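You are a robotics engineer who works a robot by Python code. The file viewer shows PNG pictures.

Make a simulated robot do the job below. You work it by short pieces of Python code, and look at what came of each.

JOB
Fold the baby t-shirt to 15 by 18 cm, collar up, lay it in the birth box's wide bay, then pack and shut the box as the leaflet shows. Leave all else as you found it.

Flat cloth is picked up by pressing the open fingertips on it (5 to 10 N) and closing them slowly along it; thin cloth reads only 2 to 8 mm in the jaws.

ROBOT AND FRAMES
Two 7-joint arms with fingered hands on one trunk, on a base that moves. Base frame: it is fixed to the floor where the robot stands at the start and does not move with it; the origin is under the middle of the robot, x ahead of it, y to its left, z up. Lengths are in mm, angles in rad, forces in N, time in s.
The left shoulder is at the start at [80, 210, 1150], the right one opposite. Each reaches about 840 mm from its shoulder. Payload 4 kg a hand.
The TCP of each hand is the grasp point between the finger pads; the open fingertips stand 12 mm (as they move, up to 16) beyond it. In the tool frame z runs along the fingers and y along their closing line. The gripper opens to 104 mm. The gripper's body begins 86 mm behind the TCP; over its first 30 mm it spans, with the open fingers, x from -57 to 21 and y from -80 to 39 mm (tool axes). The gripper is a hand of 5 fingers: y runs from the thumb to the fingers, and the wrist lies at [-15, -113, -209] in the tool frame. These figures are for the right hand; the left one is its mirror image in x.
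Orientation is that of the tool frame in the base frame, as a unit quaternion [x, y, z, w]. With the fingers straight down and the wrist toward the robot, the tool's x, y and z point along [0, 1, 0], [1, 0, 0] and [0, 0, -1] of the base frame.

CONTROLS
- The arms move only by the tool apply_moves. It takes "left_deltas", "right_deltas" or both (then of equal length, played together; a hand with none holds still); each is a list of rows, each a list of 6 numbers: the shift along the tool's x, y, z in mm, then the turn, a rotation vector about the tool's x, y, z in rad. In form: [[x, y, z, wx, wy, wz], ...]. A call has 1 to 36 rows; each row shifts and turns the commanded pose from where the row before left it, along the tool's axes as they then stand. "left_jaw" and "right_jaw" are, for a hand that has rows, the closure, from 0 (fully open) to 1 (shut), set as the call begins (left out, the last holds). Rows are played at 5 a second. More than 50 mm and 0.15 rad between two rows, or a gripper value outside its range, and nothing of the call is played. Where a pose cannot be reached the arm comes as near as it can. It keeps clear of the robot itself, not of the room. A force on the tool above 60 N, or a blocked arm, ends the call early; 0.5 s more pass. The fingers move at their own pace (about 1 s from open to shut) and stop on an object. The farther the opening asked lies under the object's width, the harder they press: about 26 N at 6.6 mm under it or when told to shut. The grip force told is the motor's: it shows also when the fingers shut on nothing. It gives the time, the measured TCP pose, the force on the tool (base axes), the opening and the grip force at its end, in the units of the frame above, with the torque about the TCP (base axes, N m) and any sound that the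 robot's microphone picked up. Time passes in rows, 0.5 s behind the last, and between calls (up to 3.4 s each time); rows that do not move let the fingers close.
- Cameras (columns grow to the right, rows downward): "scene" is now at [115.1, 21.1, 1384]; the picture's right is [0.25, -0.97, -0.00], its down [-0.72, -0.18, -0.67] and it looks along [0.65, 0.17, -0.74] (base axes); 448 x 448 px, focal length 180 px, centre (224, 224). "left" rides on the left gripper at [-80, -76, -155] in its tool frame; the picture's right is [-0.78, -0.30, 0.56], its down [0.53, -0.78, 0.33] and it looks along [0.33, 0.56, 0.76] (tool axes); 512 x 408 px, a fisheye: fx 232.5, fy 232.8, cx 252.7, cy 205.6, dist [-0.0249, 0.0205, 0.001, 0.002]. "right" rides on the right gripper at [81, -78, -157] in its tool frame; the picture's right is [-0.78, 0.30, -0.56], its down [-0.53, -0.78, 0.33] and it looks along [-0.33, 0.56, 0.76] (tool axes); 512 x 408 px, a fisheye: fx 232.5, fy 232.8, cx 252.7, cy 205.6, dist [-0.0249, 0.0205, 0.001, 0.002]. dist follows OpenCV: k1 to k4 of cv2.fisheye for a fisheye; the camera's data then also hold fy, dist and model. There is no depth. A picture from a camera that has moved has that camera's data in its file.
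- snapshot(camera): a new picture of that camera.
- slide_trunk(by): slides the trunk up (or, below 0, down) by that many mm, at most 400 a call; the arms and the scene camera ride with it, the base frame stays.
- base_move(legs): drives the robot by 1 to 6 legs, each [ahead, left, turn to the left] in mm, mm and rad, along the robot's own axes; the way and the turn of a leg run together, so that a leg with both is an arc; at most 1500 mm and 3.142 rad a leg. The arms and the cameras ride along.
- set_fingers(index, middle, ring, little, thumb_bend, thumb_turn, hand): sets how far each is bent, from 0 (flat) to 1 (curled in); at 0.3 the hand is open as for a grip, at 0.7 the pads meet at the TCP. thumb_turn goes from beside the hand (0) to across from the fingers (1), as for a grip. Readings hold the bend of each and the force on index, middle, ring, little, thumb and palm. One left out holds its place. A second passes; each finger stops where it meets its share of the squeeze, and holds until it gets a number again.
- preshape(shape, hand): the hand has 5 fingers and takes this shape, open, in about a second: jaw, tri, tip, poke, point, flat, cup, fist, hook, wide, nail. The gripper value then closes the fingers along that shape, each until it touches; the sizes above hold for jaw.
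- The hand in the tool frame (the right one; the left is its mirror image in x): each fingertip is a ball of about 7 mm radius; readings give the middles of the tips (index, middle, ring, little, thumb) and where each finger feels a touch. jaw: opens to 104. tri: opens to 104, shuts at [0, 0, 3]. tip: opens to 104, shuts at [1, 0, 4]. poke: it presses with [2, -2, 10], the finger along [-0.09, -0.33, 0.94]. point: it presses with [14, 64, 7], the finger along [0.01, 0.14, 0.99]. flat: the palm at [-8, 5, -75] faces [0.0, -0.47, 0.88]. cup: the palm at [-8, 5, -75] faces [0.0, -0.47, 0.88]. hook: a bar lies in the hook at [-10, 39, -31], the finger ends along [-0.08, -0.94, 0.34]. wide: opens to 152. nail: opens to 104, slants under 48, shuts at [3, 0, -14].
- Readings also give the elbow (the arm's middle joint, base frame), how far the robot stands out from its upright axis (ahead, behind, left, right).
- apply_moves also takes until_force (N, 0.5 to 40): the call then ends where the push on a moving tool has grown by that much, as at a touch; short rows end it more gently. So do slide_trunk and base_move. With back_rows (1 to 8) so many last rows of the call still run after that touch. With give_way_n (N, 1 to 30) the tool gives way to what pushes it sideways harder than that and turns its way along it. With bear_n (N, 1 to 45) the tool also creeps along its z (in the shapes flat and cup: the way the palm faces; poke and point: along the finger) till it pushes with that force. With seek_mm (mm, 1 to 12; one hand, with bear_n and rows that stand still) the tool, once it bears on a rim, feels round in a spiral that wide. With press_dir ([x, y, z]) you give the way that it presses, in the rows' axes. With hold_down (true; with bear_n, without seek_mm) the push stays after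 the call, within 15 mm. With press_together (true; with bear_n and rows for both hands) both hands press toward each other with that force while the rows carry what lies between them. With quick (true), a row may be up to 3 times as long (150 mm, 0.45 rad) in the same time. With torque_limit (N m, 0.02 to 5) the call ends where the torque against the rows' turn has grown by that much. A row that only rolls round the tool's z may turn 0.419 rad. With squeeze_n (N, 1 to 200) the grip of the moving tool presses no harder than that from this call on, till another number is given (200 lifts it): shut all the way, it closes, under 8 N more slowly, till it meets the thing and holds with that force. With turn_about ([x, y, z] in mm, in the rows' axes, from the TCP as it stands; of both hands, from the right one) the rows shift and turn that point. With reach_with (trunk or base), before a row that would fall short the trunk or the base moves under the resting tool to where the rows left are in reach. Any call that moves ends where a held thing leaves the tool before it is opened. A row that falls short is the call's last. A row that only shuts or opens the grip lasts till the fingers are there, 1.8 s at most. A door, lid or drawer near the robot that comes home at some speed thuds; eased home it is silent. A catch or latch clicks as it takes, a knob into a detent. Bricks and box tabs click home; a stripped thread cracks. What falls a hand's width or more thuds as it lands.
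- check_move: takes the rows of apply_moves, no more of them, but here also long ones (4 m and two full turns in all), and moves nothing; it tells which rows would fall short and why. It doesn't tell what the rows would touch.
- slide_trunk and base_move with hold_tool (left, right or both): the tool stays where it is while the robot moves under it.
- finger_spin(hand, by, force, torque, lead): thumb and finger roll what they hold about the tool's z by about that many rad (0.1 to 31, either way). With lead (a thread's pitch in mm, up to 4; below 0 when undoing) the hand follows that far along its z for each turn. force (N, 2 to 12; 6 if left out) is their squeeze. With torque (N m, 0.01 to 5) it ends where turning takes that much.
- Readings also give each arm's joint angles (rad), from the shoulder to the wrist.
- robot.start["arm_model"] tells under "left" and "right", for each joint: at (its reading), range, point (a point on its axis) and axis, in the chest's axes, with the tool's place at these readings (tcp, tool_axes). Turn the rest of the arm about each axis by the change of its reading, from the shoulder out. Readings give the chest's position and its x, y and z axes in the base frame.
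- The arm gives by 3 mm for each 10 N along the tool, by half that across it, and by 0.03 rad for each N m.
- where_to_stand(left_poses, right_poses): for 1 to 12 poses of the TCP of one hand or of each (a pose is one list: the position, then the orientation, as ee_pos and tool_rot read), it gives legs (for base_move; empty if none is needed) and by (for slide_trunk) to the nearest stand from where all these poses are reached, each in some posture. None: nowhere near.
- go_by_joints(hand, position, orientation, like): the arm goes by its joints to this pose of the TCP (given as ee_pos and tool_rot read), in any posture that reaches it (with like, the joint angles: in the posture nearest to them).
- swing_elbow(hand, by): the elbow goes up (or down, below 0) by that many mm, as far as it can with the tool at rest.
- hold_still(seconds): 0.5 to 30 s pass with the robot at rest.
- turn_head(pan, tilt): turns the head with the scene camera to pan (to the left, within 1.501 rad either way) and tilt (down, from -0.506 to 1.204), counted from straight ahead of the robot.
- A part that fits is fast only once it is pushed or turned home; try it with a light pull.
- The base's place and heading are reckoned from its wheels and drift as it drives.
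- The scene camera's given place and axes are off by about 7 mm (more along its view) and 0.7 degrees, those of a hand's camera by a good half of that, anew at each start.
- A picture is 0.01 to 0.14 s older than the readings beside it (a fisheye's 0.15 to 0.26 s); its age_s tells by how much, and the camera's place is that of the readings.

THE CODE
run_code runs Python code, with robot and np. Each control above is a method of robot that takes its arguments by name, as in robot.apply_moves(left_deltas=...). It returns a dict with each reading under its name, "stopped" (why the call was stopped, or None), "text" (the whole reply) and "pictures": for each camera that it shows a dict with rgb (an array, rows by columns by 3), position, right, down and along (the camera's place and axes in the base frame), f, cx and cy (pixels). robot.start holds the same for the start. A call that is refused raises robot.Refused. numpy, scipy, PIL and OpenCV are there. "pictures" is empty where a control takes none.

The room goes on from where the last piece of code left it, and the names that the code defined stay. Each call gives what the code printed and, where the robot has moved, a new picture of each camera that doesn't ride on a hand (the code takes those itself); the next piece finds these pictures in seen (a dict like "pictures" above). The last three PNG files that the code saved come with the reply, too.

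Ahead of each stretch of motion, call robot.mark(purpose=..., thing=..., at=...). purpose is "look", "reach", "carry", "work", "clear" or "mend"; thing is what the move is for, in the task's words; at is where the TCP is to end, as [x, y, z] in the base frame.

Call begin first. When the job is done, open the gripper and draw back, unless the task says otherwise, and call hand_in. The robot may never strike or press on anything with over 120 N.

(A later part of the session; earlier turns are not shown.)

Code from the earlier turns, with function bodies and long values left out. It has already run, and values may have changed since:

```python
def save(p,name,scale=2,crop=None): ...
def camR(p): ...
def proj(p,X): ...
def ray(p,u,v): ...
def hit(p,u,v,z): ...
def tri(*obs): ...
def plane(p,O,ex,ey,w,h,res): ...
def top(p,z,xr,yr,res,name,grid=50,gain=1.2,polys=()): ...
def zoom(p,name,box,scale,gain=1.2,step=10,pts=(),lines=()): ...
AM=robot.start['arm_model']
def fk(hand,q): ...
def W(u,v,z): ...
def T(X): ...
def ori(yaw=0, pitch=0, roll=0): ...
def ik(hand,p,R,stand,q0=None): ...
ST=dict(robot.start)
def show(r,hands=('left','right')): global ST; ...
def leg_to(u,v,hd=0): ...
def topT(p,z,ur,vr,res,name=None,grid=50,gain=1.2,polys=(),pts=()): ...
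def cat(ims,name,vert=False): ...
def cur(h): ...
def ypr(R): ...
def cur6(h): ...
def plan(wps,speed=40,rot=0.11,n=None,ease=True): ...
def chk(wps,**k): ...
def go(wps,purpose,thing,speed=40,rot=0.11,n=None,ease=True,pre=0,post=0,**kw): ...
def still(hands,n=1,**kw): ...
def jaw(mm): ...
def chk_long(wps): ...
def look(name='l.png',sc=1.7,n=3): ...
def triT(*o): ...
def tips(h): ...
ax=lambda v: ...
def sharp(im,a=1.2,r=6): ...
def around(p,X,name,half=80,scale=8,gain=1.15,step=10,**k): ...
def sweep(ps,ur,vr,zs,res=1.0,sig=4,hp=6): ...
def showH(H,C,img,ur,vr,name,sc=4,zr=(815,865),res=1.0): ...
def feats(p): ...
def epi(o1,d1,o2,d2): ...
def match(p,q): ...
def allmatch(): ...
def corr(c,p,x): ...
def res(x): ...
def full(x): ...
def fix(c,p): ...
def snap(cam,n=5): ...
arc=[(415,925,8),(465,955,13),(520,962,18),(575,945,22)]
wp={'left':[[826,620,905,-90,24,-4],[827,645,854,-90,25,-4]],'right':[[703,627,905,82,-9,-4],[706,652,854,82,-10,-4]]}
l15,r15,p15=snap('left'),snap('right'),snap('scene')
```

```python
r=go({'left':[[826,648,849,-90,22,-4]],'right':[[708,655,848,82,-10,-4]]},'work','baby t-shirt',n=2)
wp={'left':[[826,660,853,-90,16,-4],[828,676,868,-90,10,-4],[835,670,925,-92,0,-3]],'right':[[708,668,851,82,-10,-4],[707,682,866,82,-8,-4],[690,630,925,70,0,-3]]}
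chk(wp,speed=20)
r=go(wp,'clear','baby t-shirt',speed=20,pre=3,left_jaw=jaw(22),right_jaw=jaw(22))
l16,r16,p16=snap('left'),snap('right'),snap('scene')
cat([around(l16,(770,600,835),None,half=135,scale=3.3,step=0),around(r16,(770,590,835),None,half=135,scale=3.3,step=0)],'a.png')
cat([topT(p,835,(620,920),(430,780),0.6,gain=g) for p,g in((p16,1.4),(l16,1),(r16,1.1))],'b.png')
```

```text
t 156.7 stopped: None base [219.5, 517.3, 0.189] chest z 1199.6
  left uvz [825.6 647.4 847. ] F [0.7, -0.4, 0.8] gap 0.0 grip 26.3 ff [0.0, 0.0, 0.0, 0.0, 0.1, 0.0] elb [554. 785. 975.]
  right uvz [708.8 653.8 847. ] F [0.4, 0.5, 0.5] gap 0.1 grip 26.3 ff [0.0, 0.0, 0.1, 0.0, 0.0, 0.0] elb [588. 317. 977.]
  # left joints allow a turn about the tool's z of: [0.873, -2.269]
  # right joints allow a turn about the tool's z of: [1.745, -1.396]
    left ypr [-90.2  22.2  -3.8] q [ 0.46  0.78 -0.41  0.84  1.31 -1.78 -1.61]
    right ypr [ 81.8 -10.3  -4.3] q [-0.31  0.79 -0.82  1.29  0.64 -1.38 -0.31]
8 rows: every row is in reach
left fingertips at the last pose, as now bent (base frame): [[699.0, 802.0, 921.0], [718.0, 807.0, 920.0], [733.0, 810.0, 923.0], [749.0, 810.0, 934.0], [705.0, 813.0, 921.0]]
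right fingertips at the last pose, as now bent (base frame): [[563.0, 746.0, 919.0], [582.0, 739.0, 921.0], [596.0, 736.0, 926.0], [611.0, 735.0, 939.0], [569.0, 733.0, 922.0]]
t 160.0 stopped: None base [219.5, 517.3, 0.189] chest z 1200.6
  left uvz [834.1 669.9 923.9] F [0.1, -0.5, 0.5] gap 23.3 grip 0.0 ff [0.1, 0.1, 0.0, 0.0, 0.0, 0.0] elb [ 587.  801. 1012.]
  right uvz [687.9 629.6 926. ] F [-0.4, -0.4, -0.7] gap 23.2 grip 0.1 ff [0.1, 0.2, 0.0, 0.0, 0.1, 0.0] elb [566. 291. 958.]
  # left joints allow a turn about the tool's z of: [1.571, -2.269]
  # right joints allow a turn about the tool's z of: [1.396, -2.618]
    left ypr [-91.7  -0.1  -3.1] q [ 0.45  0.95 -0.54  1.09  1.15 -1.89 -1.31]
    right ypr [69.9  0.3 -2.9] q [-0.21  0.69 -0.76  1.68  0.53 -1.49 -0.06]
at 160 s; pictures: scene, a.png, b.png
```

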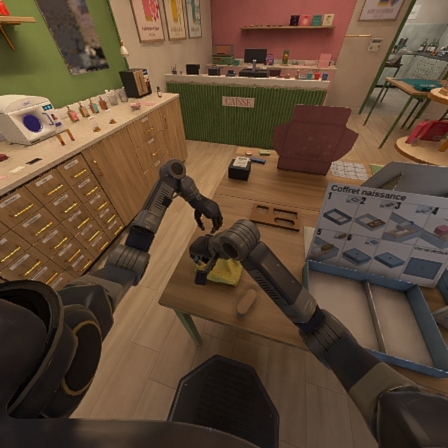

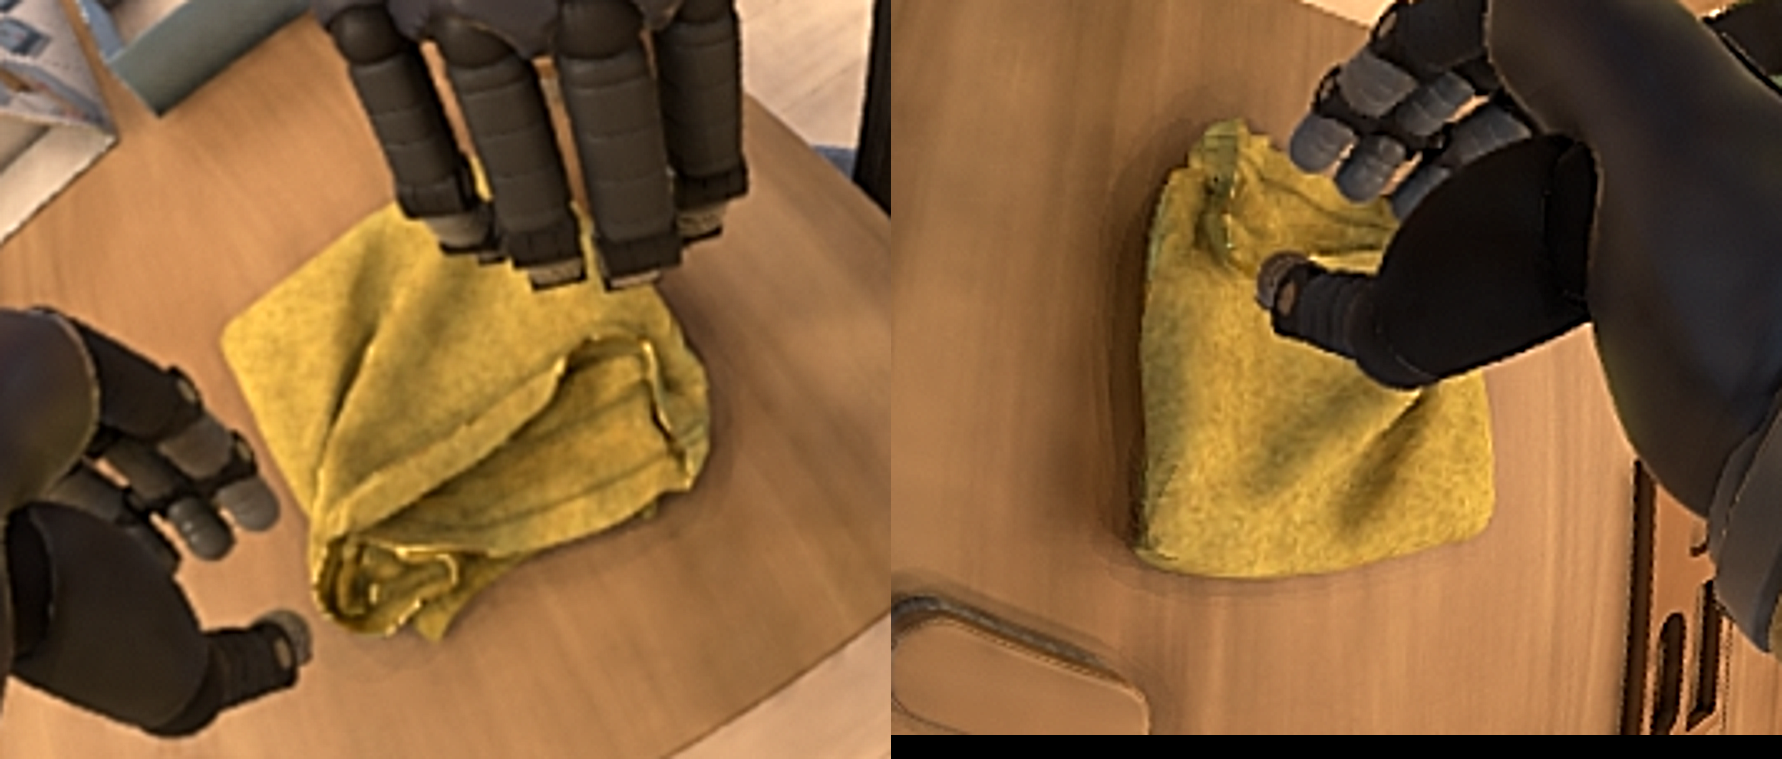

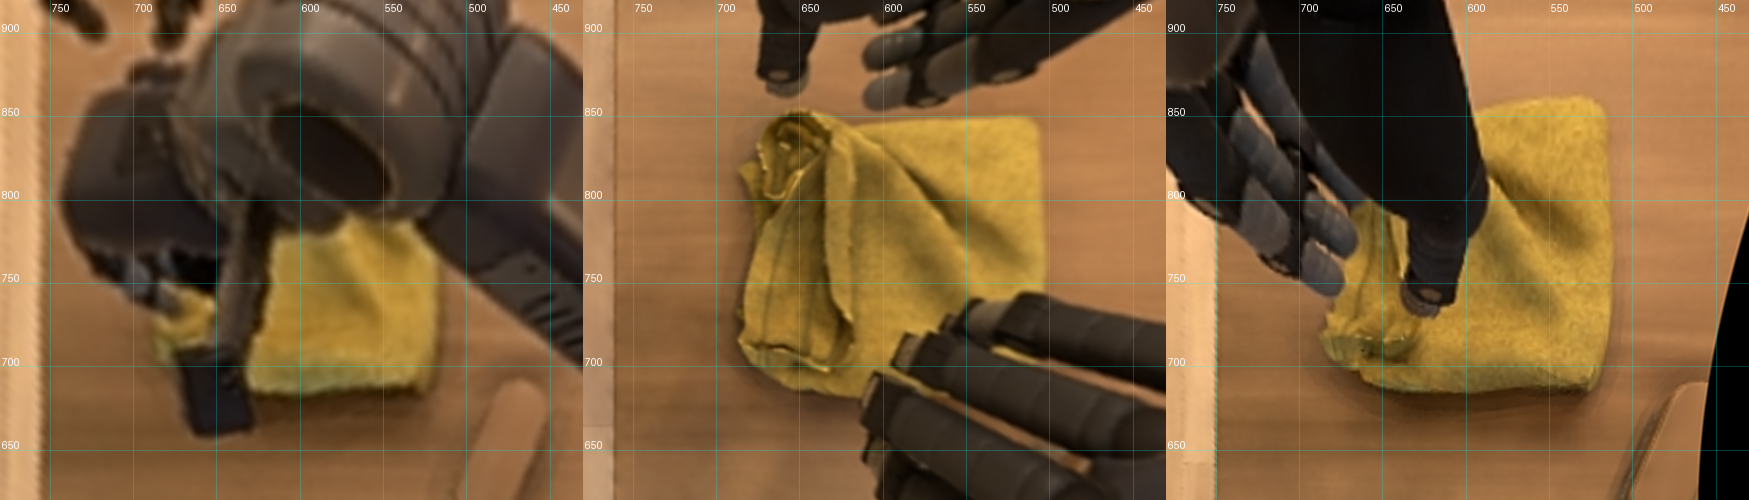

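```python
def ikbest(h,k,stand,seeds=6):
    rng=np.random.default_rng(0); best=None; m=AM[h]; lo,hi=np.array(m['range']).T
    for i in range(seeds):
        q0=np.array(ST[h+'_joint angles']) if i==0 else np.clip(np.array(ST[h+'_joint angles'])+rng.normal(0,0.6,7),lo,hi)
        r=ik(h,W(*k[:3]),ori(*k[3:]),stand,q0)
        if r[1]<2 and T(r[3])[2]>880 and (best is None or r[2]>best[2]): best=r
    return None if best is None else (best[0].round(2).tolist(),round(best[2],2),T(best[3]).round().tolist())
for st in ((306,471,1,1200),(306,650,1,1200),(300,720,-15,1200)):
    print(st)
    for yw in (-30,-55,-75): print('  R',yw,ikbest('right',[712,530,836,yw,0,10],st,3))
    for yw in (-90,-105,-120): print('  L',yw,ikbest('left',[822,530,836,yw,0,-10],st,3))
for yl,yr in ((-100,-20),(-105,-45),(-105,-60),(-105,-75)):
    print(yl,yr); chk_long({'left':[[835,600,925,-95,0,-5],[835,560,925,yl,0,-10],[822,530,836,yl,0,-10]],'right':[[670,520,925,30,0,0],[690,520,925,yr,0,10],[712,530,836,yr,0,10]]})
```

```text
(306, 471, 1, 1200)
  R -30 ([-1.2, 0.33, 0.34, 1.64, -0.71, -1.63, 1.3], np.float64(0.38), [409.0, 339.0, 910.0])
  R -55 ([-1.42, 0.55, 0.67, 1.42, -1.02, -1.74, 1.61], np.float64(0.26), [394.0, 406.0, 936.0])
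  R -75 ([-1.46, 0.77, 0.91, 1.22, -1.26, -1.78, 1.87], np.float64(0.22), [390.0, 462.0, 976.0])
  L -90 ([0.3, 0.96, -0.98, 0.92, 1.41, -1.48, -1.14], np.float64(0.53), [602.0, 773.0, 1020.0])
  L -105 ([0.2, 1.07, -1.05, 0.72, 1.53, -1.57, -1.41], np.float64(0.43), [629.0, 755.0, 1048.0])
  L -120 ([0.09, 1.21, -1.33, 0.49, 1.81, -1.63, -1.7], np.float64(0.38), [656.0, 731.0, 1092.0])
(306, 650, 1, 1200)
  R -30 ([0.44, -0.12, -0.83, 2.05, -0.49, -1.43, 0.9], np.float64(0.51), [337.0, 448.0, 904.0])
  R -55 ([-1.05, 0.07, 0.48, 1.92, -0.69, -1.74, 1.4], np.float64(0.26), [381.0, 449.0, 900.0])
  R -75 ([-1.43, 0.31, 0.96, 1.78, -0.96, -1.82, 1.56], np.float64(0.19), [382.0, 523.0, 911.0])
  L -90 ([-0.18, 1.1, -0.97, 0.59, 1.47, -1.24, -1.01], np.float64(0.55), [641.0, 835.0, 1055.0])
  L -105 ([-0.36, 1.24, -0.95, 0.19, 1.59, -1.39, -1.41], np.float64(0.16), [649.0, 782.0, 1092.0])
  L -120 None
(300, 720, -15, 1200)
  R -30 ([-0.21, 0.08, -0.23, 1.9, -0.28, -1.39, 0.73], np.float64(0.62), [327.0, 492.0, 900.0])
  R -55 ([-0.74, 0.18, 0.17, 1.8, -0.59, -1.59, 1.19], np.float64(0.41), [349.0, 516.0, 902.0])
  R -75 ([-1.23, 0.37, 0.72, 1.66, -0.89, -1.68, 1.4], np.float64(0.33), [363.0, 581.0, 915.0])
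  L -90 ([0.07, 1.02, -0.97, 0.79, 1.36, -1.2, -0.82], np.float64(0.75), [677.0, 872.0, 1033.0])
  L -105 ([-0.04, 1.13, -1.0, 0.52, 1.54, -1.32, -1.17], np.float64(0.48), [689.0, 839.0, 1064.0])
  L -120 ([-0.27, 1.28, -0.8, 0.04, 1.44, -1.48, -1.59], np.float64(0.01), [681.0, 772.0, 1102.0])
-100 -20
every row is in reach
left fingertips at the last pose, as now bent (base frame): [[711.0, 648.0, 833.0], [728.0, 648.0, 831.0], [745.0, 647.0, 832.0], [762.0, 646.0, 841.0], [717.0, 685.0, 833.0]]
right fingertips at the last pose, as now bent (base frame): [[629.0, 650.0, 832.0], [626.0, 633.0, 829.0], [624.0, 617.0, 830.0], [622.0, 599.0, 839.0], [592.0, 650.0, 832.0]]
-105 -45
every row is in reach
left fingertips at the last pose, as now bent (base frame): [[710.0, 649.0, 833.0], [726.0, 647.0, 831.0], [743.0, 645.0, 832.0], [760.0, 642.0, 841.0], [719.0, 685.0, 833.0]]
right fingertips at the last pose, as now bent (base frame): [[629.0, 642.0, 832.0], [619.0, 628.0, 829.0], [610.0, 614.0, 830.0], [601.0, 599.0, 839.0], [595.0, 658.0, 832.0]]
-105 -60
every row is in reach
left fingertips at the last pose, as now bent (base frame): [[710.0, 649.0, 833.0], [726.0, 647.0, 831.0], [743.0, 645.0, 832.0], [760.0, 642.0, 841.0], [719.0, 685.0, 833.0]]
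right fingertips at the last pose, as now bent (base frame): [[627.0, 637.0, 832.0], [614.0, 626.0, 829.0], [602.0, 616.0, 830.0], [589.0, 603.0, 839.0], [598.0, 661.0, 832.0]]
-105 -75
every row is in reach
left fingertips at the last pose, as now bent (base frame): [[710.0, 649.0, 833.0], [726.0, 647.0, 831.0], [743.0, 645.0, 832.0], [760.0, 642.0, 841.0], [719.0, 685.0, 833.0]]
right fingertips at the last pose, as now bent (base frame): [[624.0, 633.0, 832.0], [609.0, 626.0, 829.0], [594.0, 619.0, 830.0], [579.0, 610.0, 839.0], [603.0, 664.0, 832.0]]
at 160 s; pictures: scene
```

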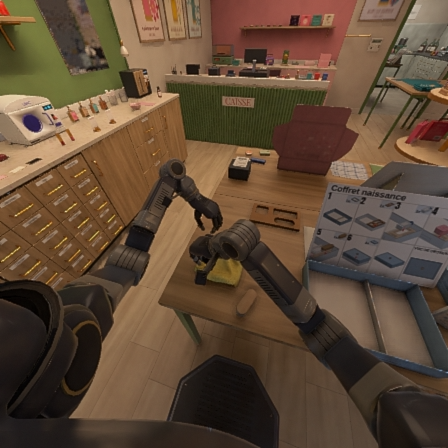

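```python
def pair(c,ang,z,pitch=0,half=52,dl=-22,dr=22,roll=6):
    # c: (u,v) centre, ang: heading of the pair (deg); left hand on its left
    a=np.radians(ang); n=np.array([-np.sin(a),np.cos(a)]); c=np.array(c,float)
    return [*(c+half*n),z,ang+dl,pitch,-roll],[*(c-half*n),z,ang+dr,pitch,roll]
def pairs(L): return {'left':[a for a,b in L],'right':[b for a,b in L]}
ap={'left':[[840,610,925,-98,0,-4],[835,560,915,-108,0,-6],[820,530,878,-112,-3,-6]],'right':[[672,570,925,25,0,0],[690,535,915,-35,0,4],[716,530,878,-68,-3,6]]}
chk(ap,speed=35,rot=0.135)
carry=pairs([pair((768,529),-90,836),pair((768,560),-90,950,5),pair((775,520),-70,1060,15),pair((800,350),-30,1085,22),pair((850,190),0,1075,25),pair((855,188),0,1020,25),pair((790,188),0,1000,22),pair((720,188),0,950,15),pair((680,188),0,900,5),pair((645,188),0,860,-5)])
chk_long({h:ap[h]+carry[h] for h in ap})
```

```text
20 rows: every row is in reach
left fingertips at the last pose, as now bent (base frame): [[706.0, 650.0, 874.0], [722.0, 646.0, 872.0], [739.0, 642.0, 875.0], [755.0, 637.0, 885.0], [719.0, 685.0, 877.0]]
right fingertips at the last pose, as now bent (base frame): [[629.0, 636.0, 873.0], [615.0, 627.0, 871.0], [601.0, 618.0, 873.0], [588.0, 607.0, 884.0], [604.0, 664.0, 875.0]]
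left hand would fall short: row 8 (row 8: the arm would meet the other arm; short by 11.0 mm and 0.035 rad; the last pose is in reach with the trunk moved by -100.0 mm; with reach_with the robot looks for a place from which the rows are in reach)
left fingertips at the last pose, as now bent (base frame): [[609.0, 340.0, 856.0], [613.0, 356.0, 854.0], [618.0, 373.0, 856.0], [623.0, 389.0, 866.0], [575.0, 353.0, 859.0]]
right fingertips at the last pose, as now bent (base frame): [[626.0, 262.0, 855.0], [634.0, 247.0, 853.0], [643.0, 234.0, 856.0], [655.0, 221.0, 866.0], [598.0, 237.0, 859.0]]
at 160 s; pictures: scene
```

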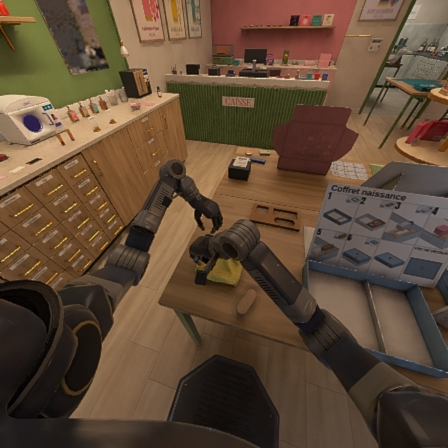

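```python
for dl,dr,ro,pt in ((-30,25,8,25),(-32,28,8,15),(-28,22,12,20)):
    kw=dict(dl=dl,dr=dr,roll=ro)
    carry=pairs([pair((768,529),-90,836),pair((768,560),-90,950,5),pair((775,520),-70,1060,15),pair((800,350),-30,1085,pt,**kw),pair((850,190),0,1075,pt,**kw),pair((855,188),0,1020,pt,**kw),pair((790,188),0,1000,pt,**kw),pair((720,188),0,950,pt*.6,**kw),pair((680,188),0,900,5,**kw),pair((645,188),0,860,-5,**kw)])
    print(dl,dr,ro,pt); chk_long({h:ap[h]+carry[h] for h in ap})
```

```text
-30 25 8 25
left hand would fall short: row 8, 9, 10, 11 (row 8: the arm would meet the other arm; short by 31.0 mm and 0.105 rad; the last pose is in reach with the trunk moved by -150.0 mm; with reach_with the robot looks for a place from which the rows are in reach)
left fingertips at the last pose, as now bent (base frame): [[608.0, 338.0, 856.0], [613.0, 354.0, 853.0], [620.0, 370.0, 855.0], [628.0, 384.0, 865.0], [575.0, 356.0, 859.0]]
right fingertips at the last pose, as now bent (base frame): [[625.0, 262.0, 855.0], [634.0, 249.0, 853.0], [644.0, 235.0, 855.0], [656.0, 223.0, 864.0], [598.0, 236.0, 859.0]]
-32 28 8 15
left hand would fall short: row 8, 9, 10, 11, 12, 13 (row 8: the arm would meet the other arm; short by 28.0 mm and 0.087 rad; the last pose is in reach with the trunk moved by -100.0 mm; with reach_with the robot looks for a place from which the rows are in reach)
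left fingertips at the last pose, as now bent (base frame): [[607.0, 337.0, 856.0], [614.0, 353.0, 853.0], [621.0, 368.0, 855.0], [629.0, 383.0, 865.0], [576.0, 357.0, 859.0]]
right fingertips at the last pose, as now bent (base frame): [[624.0, 263.0, 855.0], [634.0, 250.0, 853.0], [644.0, 237.0, 855.0], [658.0, 225.0, 864.0], [599.0, 235.0, 859.0]]
-28 22 12 20
left hand would fall short: row 8, 9, 10, 11, 12, 13 (row 8: the arm would meet the other arm; short by 33.0 mm and 0.105 rad; the last pose is in reach with the trunk moved by -150.0 mm; with reach_with the robot looks for a place from which the rows are in reach)
left fingertips at the last pose, as now bent (base frame): [[608.0, 338.0, 856.0], [613.0, 354.0, 853.0], [619.0, 370.0, 853.0], [626.0, 386.0, 861.0], [575.0, 355.0, 859.0]]
right fingertips at the last pose, as now bent (base frame): [[625.0, 262.0, 856.0], [634.0, 248.0, 852.0], [643.0, 234.0, 853.0], [655.0, 220.0, 861.0], [597.0, 237.0, 859.0]]
at 160 s; pictures: scene
```

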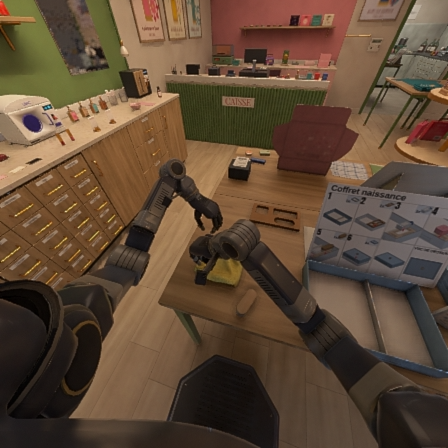

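```python
r=go(ap,'reach','folded t-shirt',speed=35,rot=0.135,left_jaw=jaw(36),right_jaw=jaw(36))
l17,r17,p17=snap('left'),snap('right'),snap('scene')
pr=[W(t[0],t[1],826) for t in np.r_[tips('right'),tips('left')]]
cat([around(l17,(770,560,835),None,half=135,scale=3.3,step=0,pts=pr),around(r17,(740,550,835),None,half=135,scale=3.3,step=0,pts=pr)],'a.png')
ur,vr=(640,880),(450,710)
H,C,img=sweep([l17,r17],ur,vr,np.arange(816,876,1.5)); showH(H,C,img,ur,vr,'b.png',sc=3,zr=(820,870))
```

```text
t 164.5 stopped: None base [219.5, 517.3, 0.189] chest z 1198.6
  left uvz [821.3 532.1 877.8] F [0.3, -0.1, -0.6] gap 36.4 grip 0.1 ff [0.0, 0.1, 0.0, 0.0, 0.1, 0.0] elb [ 624.  727. 1025.]
  right uvz [715.1 530.3 876.5] F [0.5, 0.4, 1.4] gap 36.1 grip 0.1 ff [0.0, 0.0, 0.0, 0.0, 0.0, 0.0] elb [428. 444. 960.]
  # left joints allow a turn about the tool's z of: [0.175, -0.873]
  # right joints allow a turn about the tool's z of: [0.175, -4.712]
    left ypr [-112.    -2.7   -6. ] q [ 0.1   0.99 -0.64  0.88  1.15 -1.8  -1.42]
    right ypr [-67.8  -2.7   5.7] q [-1.27  0.7   0.56  1.36 -1.04 -1.98  1.66]
at 164 s; pictures: scene, a.png, b.png
```

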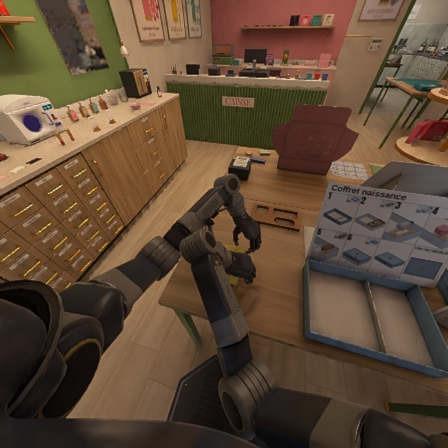

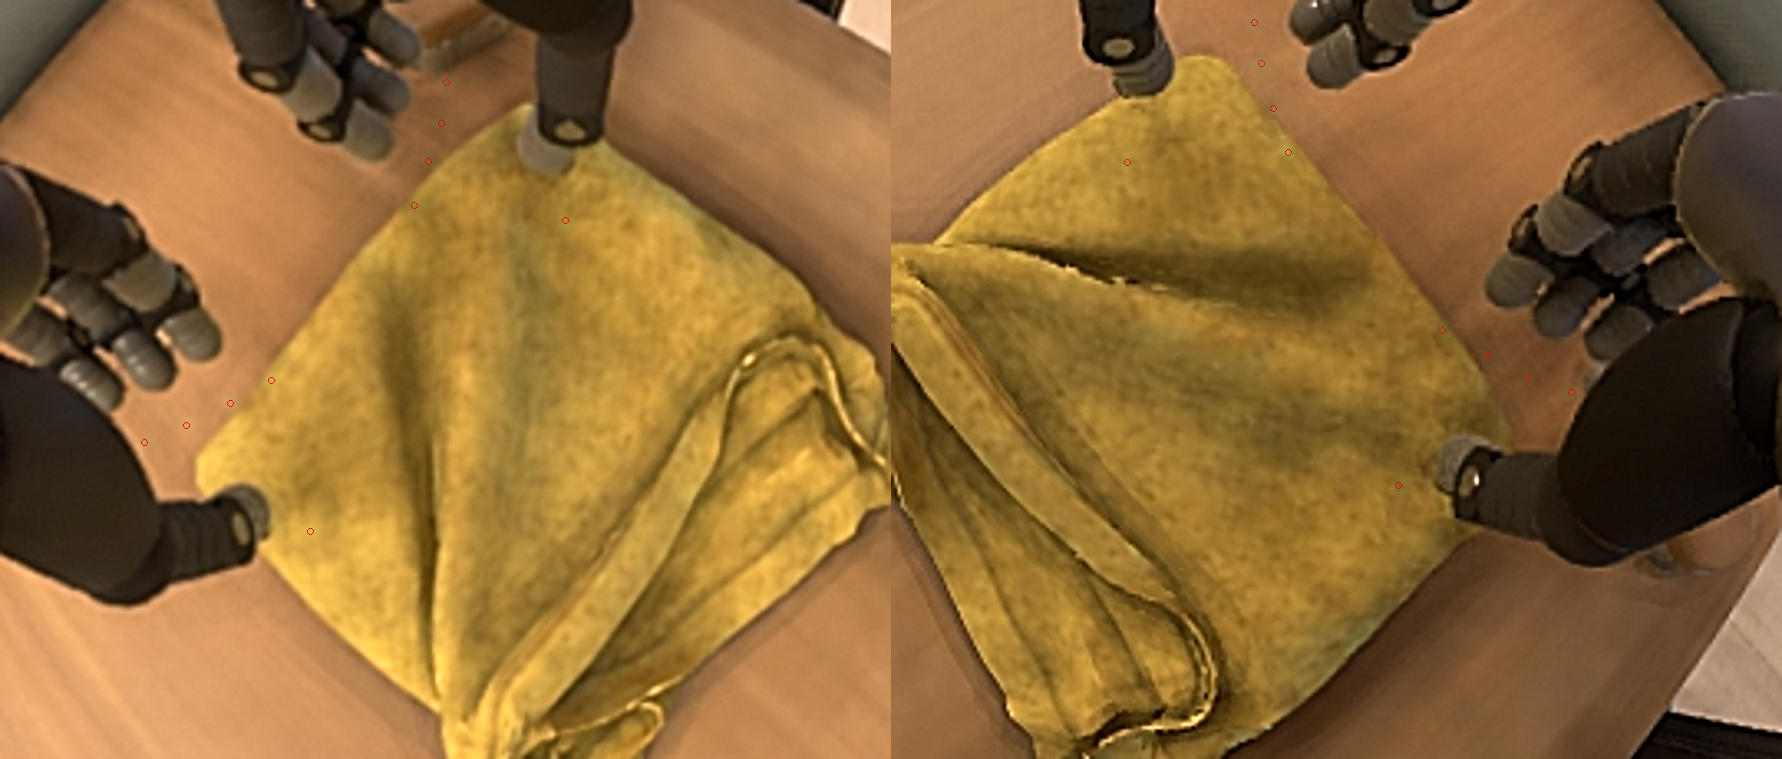

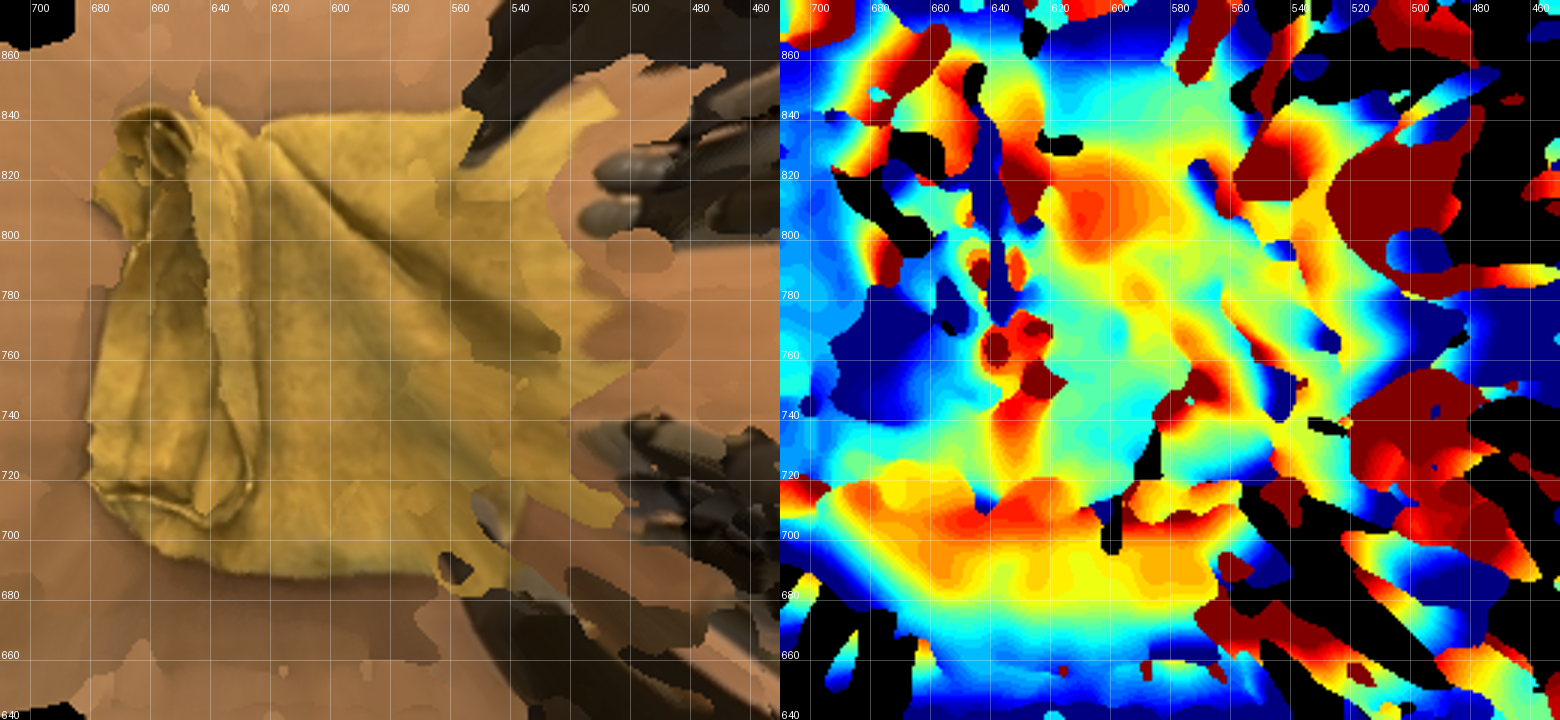

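```python
wp={'left':[[819,529,837,-111,-3,-6]],'right':[[717,530,837,-68,-3,6]]}
chk(wp,n=4)
r=go(wp,'reach','folded t-shirt',n=4)
robot.mark(purpose='work',thing='folded t-shirt',at=W(819,529,834).tolist())
r=still(['left','right'],2,bear_n=4.5)
r=still(['left','right'],9,bear_n=4.5,left_jaw=1,right_jaw=1)
l17,r17=snap('left'),snap('right')
cat([around(l17,(770,560,835),None,half=135,scale=3.3,step=0),around(r17,(740,550,835),None,half=135,scale=3.3,step=0)],'a.png')
lift=pairs([pair((768,535),-90,870,0,half=51),pair((768,560),-86,950,8,half=51),pair((772,545),-65,1030,15,half=51),pair((780,490),-30,1075,20,half=51),pair((790,450),0,1085,22,half=51)])
chk(lift,speed=25,rot=0.1)
```

```text
4 rows: every row is in reach
left fingertips at the last pose, as now bent (base frame): [[703.0, 639.0, 833.0], [720.0, 636.0, 831.0], [737.0, 632.0, 833.0], [752.0, 627.0, 844.0], [719.0, 688.0, 836.0]]
right fingertips at the last pose, as now bent (base frame): [[635.0, 630.0, 833.0], [620.0, 621.0, 831.0], [607.0, 612.0, 833.0], [593.0, 601.0, 843.0], [603.0, 670.0, 836.0]]
t 165.7 stopped: None base [219.5, 517.3, 0.189] chest z 1199.1
  left uvz [820.  529.  838.9] F [-0.5, -0.2, 2.8] gap 36.6 grip 0.0 ff [0.0, 0.1, 0.0, 0.0, 0.1, 0.1] elb [ 615.  722. 1013.]
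  right uvz [718.3 529.2 838.1] F [0.1, 0.0, 0.9] gap 36.4 grip 0.0 ff [0.0, 0.0, 0.1, 0.0, 0.0, 0.1] elb [419. 436. 954.]
  # left joints allow a turn about the tool's z of: [0.175, -0.873]
  # right joints allow a turn about the tool's z of: [0.0, -4.712]
    left ypr [-111.2   -3.1   -5.9] q [ 0.09  0.95 -0.65  0.83  1.12 -1.73 -1.47]
    right ypr [-67.9  -3.    6.1] q [-1.32  0.66  0.66  1.3  -1.03 -1.87  1.72]
t 166.6 stopped: None base [219.5, 517.3, 0.189] chest z 1199.9
  left uvz [819.8 529.  839. ] F [-0.3, 0.0, 2.7] gap 34.2 grip 0.0 ff [0.0, 0.1, 0.0, 0.0, 0.0, 0.0] elb [ 615.  722. 1013.]
  right uvz [719.2 529.5 837.7] F [1.0, 0.2, 3.3] gap 35.6 grip 0.0 ff [0.1, 0.0, 0.0, 0.0, 0.0, 0.0] elb [419. 436. 954.]
  # left joints allow a turn about the tool's z of: [0.175, -0.873]
  # right joints allow a turn about the tool's z of: [0.0, -4.712]
t 169.5 stopped: None base [219.5, 517.4, 0.189] chest z 1201.2
  left uvz [820.2 529.3 838.5] F [-0.9, 0.6, 5.5] gap 0.2 grip 25.4 ff [0.0, 0.0, 0.1, 0.0, 0.0, 0.0] elb [ 614.  721. 1012.]
  right uvz [719.1 530.2 837.6] F [0.9, 0.0, 5.4] gap 0.0 grip 26.4 ff [0.0, 0.0, 0.0, 0.2, 0.0, 0.0] elb [418. 435. 953.]
  # left joints allow a turn about the tool's z of: [0.175, -0.698]
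  # right joints allow a turn about the tool's z of: [0.0, -4.712]
22 rows: every row is in reach
left fingertips at the last pose, as now bent (base frame): [[693.0, 623.0, 1081.0], [697.0, 640.0, 1078.0], [698.0, 657.0, 1079.0], [699.0, 673.0, 1091.0], [677.0, 632.0, 1074.0]]
right fingertips at the last pose, as now bent (base frame): [[710.0, 539.0, 1082.0], [720.0, 523.0, 1080.0], [725.0, 507.0, 1079.0], [732.0, 492.0, 1091.0], [700.0, 525.0, 1075.0]]
at 169 s; pictures: scene, a.png
```

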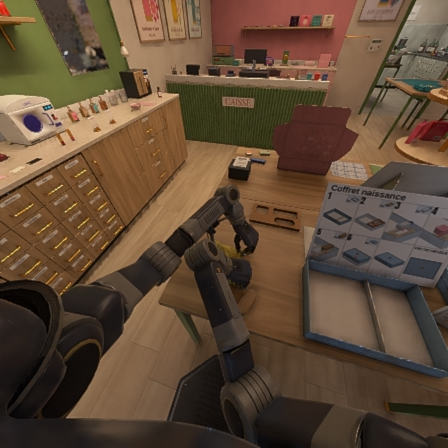

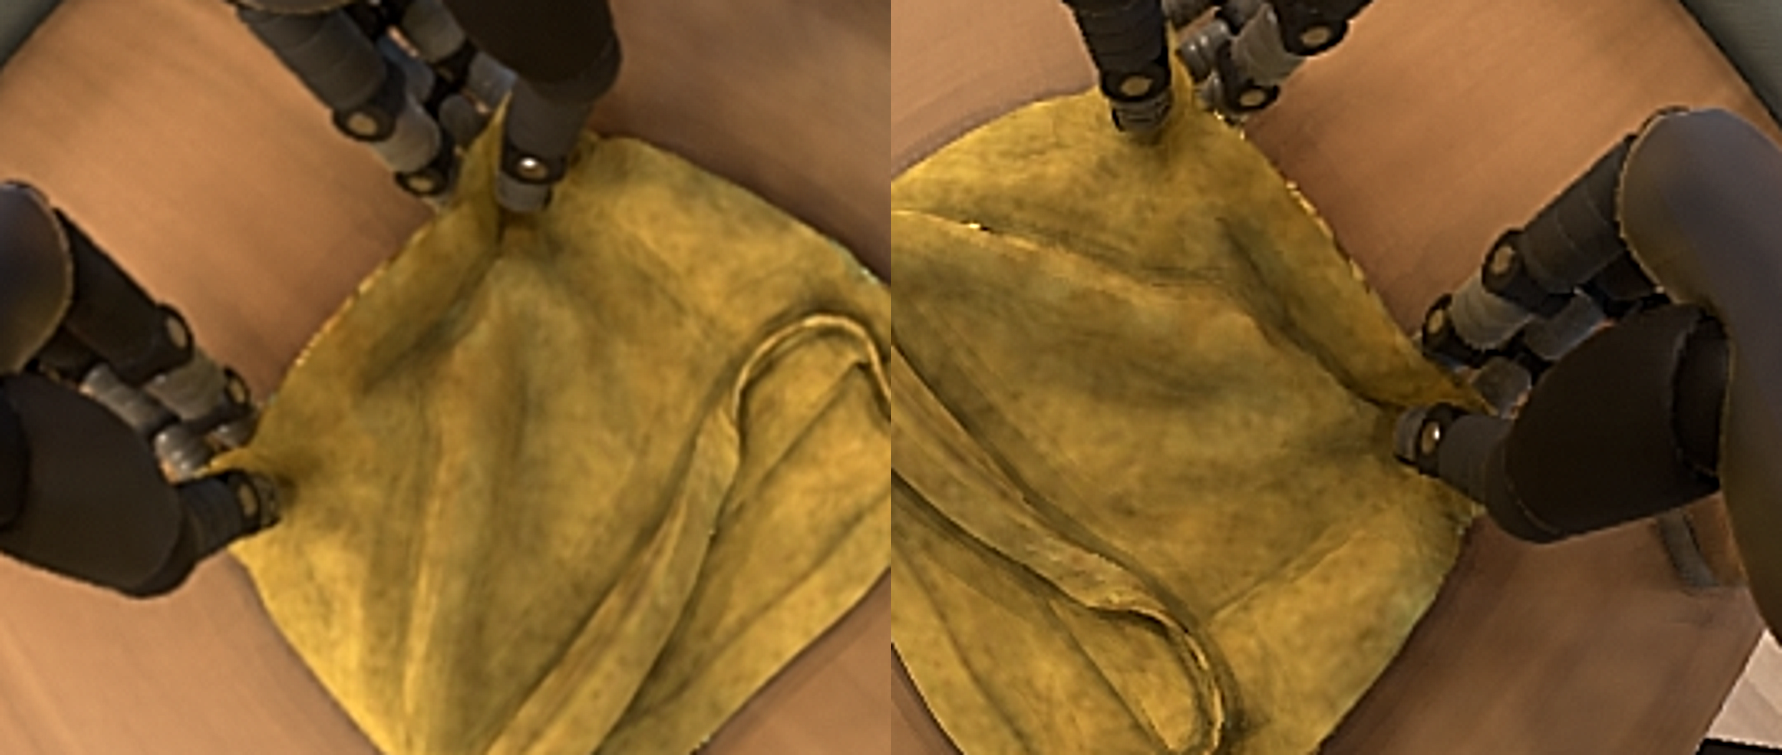

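```python
r=go(pairs([pair((769,535),-90,870,0,half=51),pair((769,560),-86,950,8,half=51)]),'carry','folded t-shirt',speed=22)
l17,r17=snap('left'),snap('right')
cat([around(l17,(770,590,890),None,half=135,scale=3.3,step=0),around(r17,(740,590,890),None,half=135,scale=3.3,step=0)],'a.png')
```

```text
t 171.4 stopped: None base [219.5, 517.3, 0.189] chest z 1198.3
  left uvz [821.5 563.1 950.7] F [-0.5, 0.7, -0.4] gap 0.2 grip 26.5 ff [0.0, 0.1, 0.1, 0.1, 0.0, 0.0] elb [ 622.  760. 1036.]
  right uvz [720.7 558.3 948.3] F [0.0, 0.4, -0.4] gap 0.0 grip 26.1 ff [0.0, 0.1, 0.0, 0.0, 0.1, 0.1] elb [ 396.  512. 1026.]
  # left joints allow a turn about the tool's z of: [0.175, -1.222]
  # right joints allow a turn about the tool's z of: [0.524, -2.793]
    left ypr [-108.     7.9   -6.1] q [ 0.23  1.05 -0.57  0.94  1.35 -1.92 -1.35]
    right ypr [-64.4   8.    5.5] q [-1.47  1.    0.85  1.2  -1.57 -1.87  1.53]
at 172 s; pictures: scene, a.png
```

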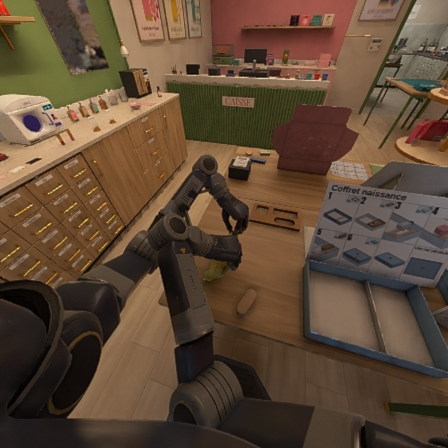

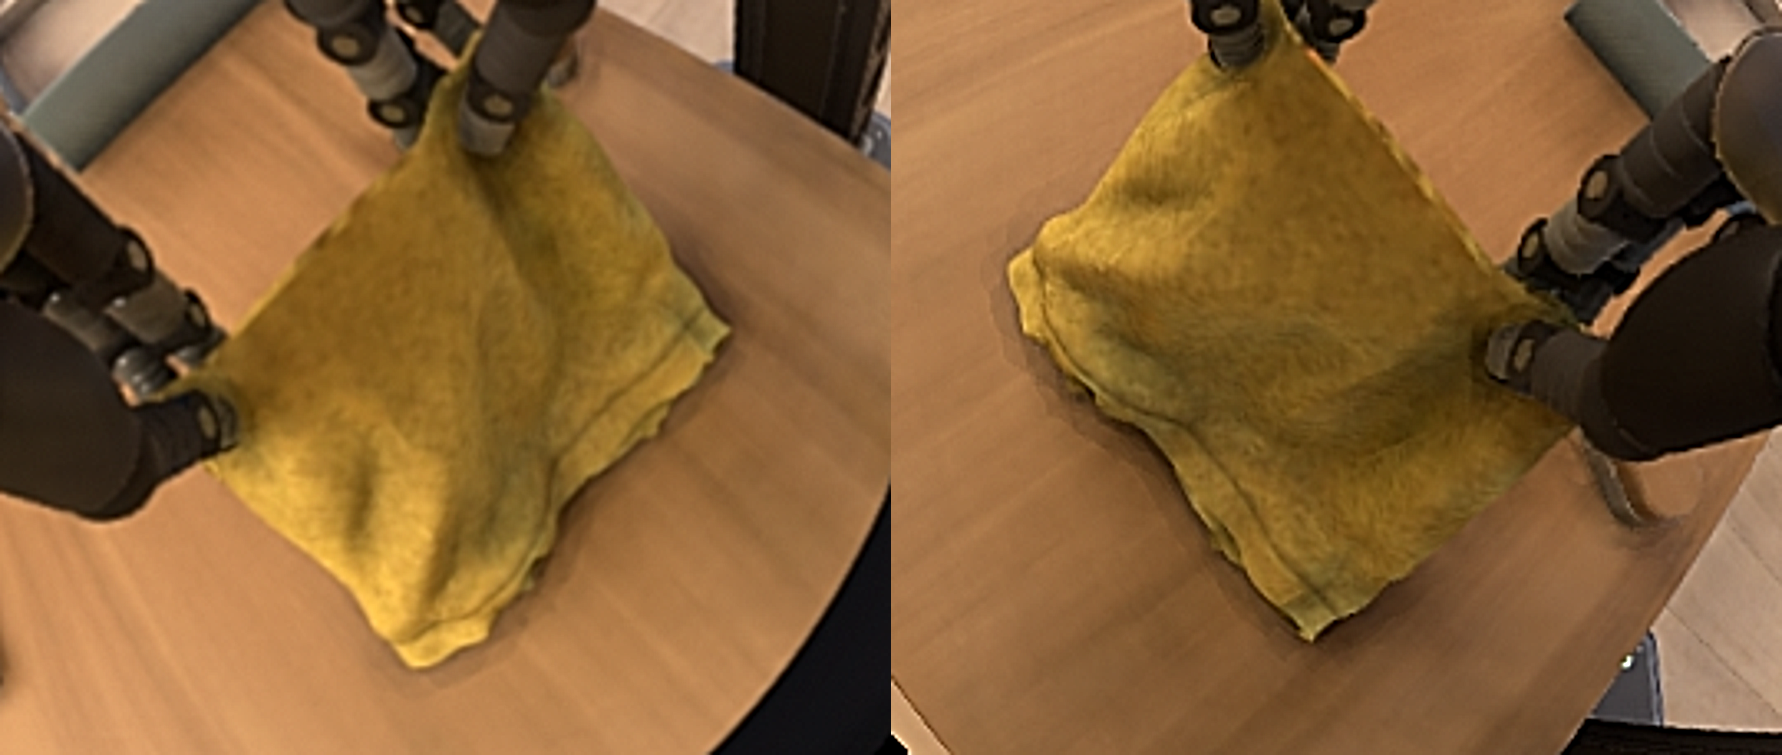

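```python
wp=pairs([pair((772,545),-65,1030,15,half=51),pair((780,490),-30,1075,20,half=51),pair((800,420),0,1090,22,half=51)])
chk(wp,speed=25,rot=0.1)
r=go(wp,'carry','folded t-shirt',speed=25,rot=0.1)
l18,r18,p18=snap('left'),snap('right'),snap('scene')
cat([around(l18,(800,420,1000),None,half=135,scale=3.3,step=20),around(r18,(800,420,1000),None,half=135,scale=3.3,step=20)],'a.png')
rest=pairs([pair((830,300),0,1090,22),pair((850,190),0,1075,22),pair((855,188),0,1020,22),pair((790,188),0,1000,20),pair((720,188),0,950,15),pair((680,188),0,900,5),pair((645,188),0,860,-5)])
chk(rest,speed=30)
```

```text
17 rows: every row is in reach
left fingertips at the last pose, as now bent (base frame): [[707.0, 595.0, 1085.0], [712.0, 612.0, 1082.0], [711.0, 629.0, 1084.0], [712.0, 646.0, 1095.0], [691.0, 605.0, 1079.0]]
right fingertips at the last pose, as now bent (base frame): [[723.0, 509.0, 1087.0], [732.0, 496.0, 1086.0], [739.0, 478.0, 1086.0], [746.0, 463.0, 1097.0], [713.0, 496.0, 1082.0]]
t 175.4 stopped: None base [219.5, 517.3, 0.189] chest z 1200.2
  left uvz [ 799.9  469.5 1088.3] F [0.1, -1.4, 0.4] gap 0.2 grip 25.6 ff [0.0, 0.1, 0.0, 0.1, 0.0, 0.1] elb [597. 747. 996.]
  right uvz [ 798.7  366.4 1089.5] F [-0.5, 1.9, 0.0] gap 0.0 grip 25.9 ff [0.0, 0.0, 0.0, 0.0, 0.0, 0.0] elb [ 544.  471. 1038.]
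  # left joints allow a turn about the tool's z of: [3.665, -0.698]
  # right joints allow a turn about the tool's z of: [2.967, -0.175]
    left ypr [-21.9  22.2  -5.9] q [ 0.2   0.87 -0.76  2.03  0.38 -1.57  0.55]
    right ypr [22.5 22.4  5.9] q [-0.84  1.05  1.03  2.14 -0.2  -1.88 -0.83]
21 rows: every row is in reach
left fingertips at the last pose, as now bent (base frame): [[591.0, 343.0, 856.0], [598.0, 358.0, 850.0], [597.0, 376.0, 855.0], [603.0, 392.0, 866.0], [578.0, 358.0, 857.0]]
right fingertips at the last pose, as now bent (base frame): [[610.0, 256.0, 855.0], [618.0, 238.0, 854.0], [625.0, 224.0, 856.0], [636.0, 212.0, 866.0], [598.0, 244.0, 857.0]]
at 177 s; pictures: scene, a.png
```

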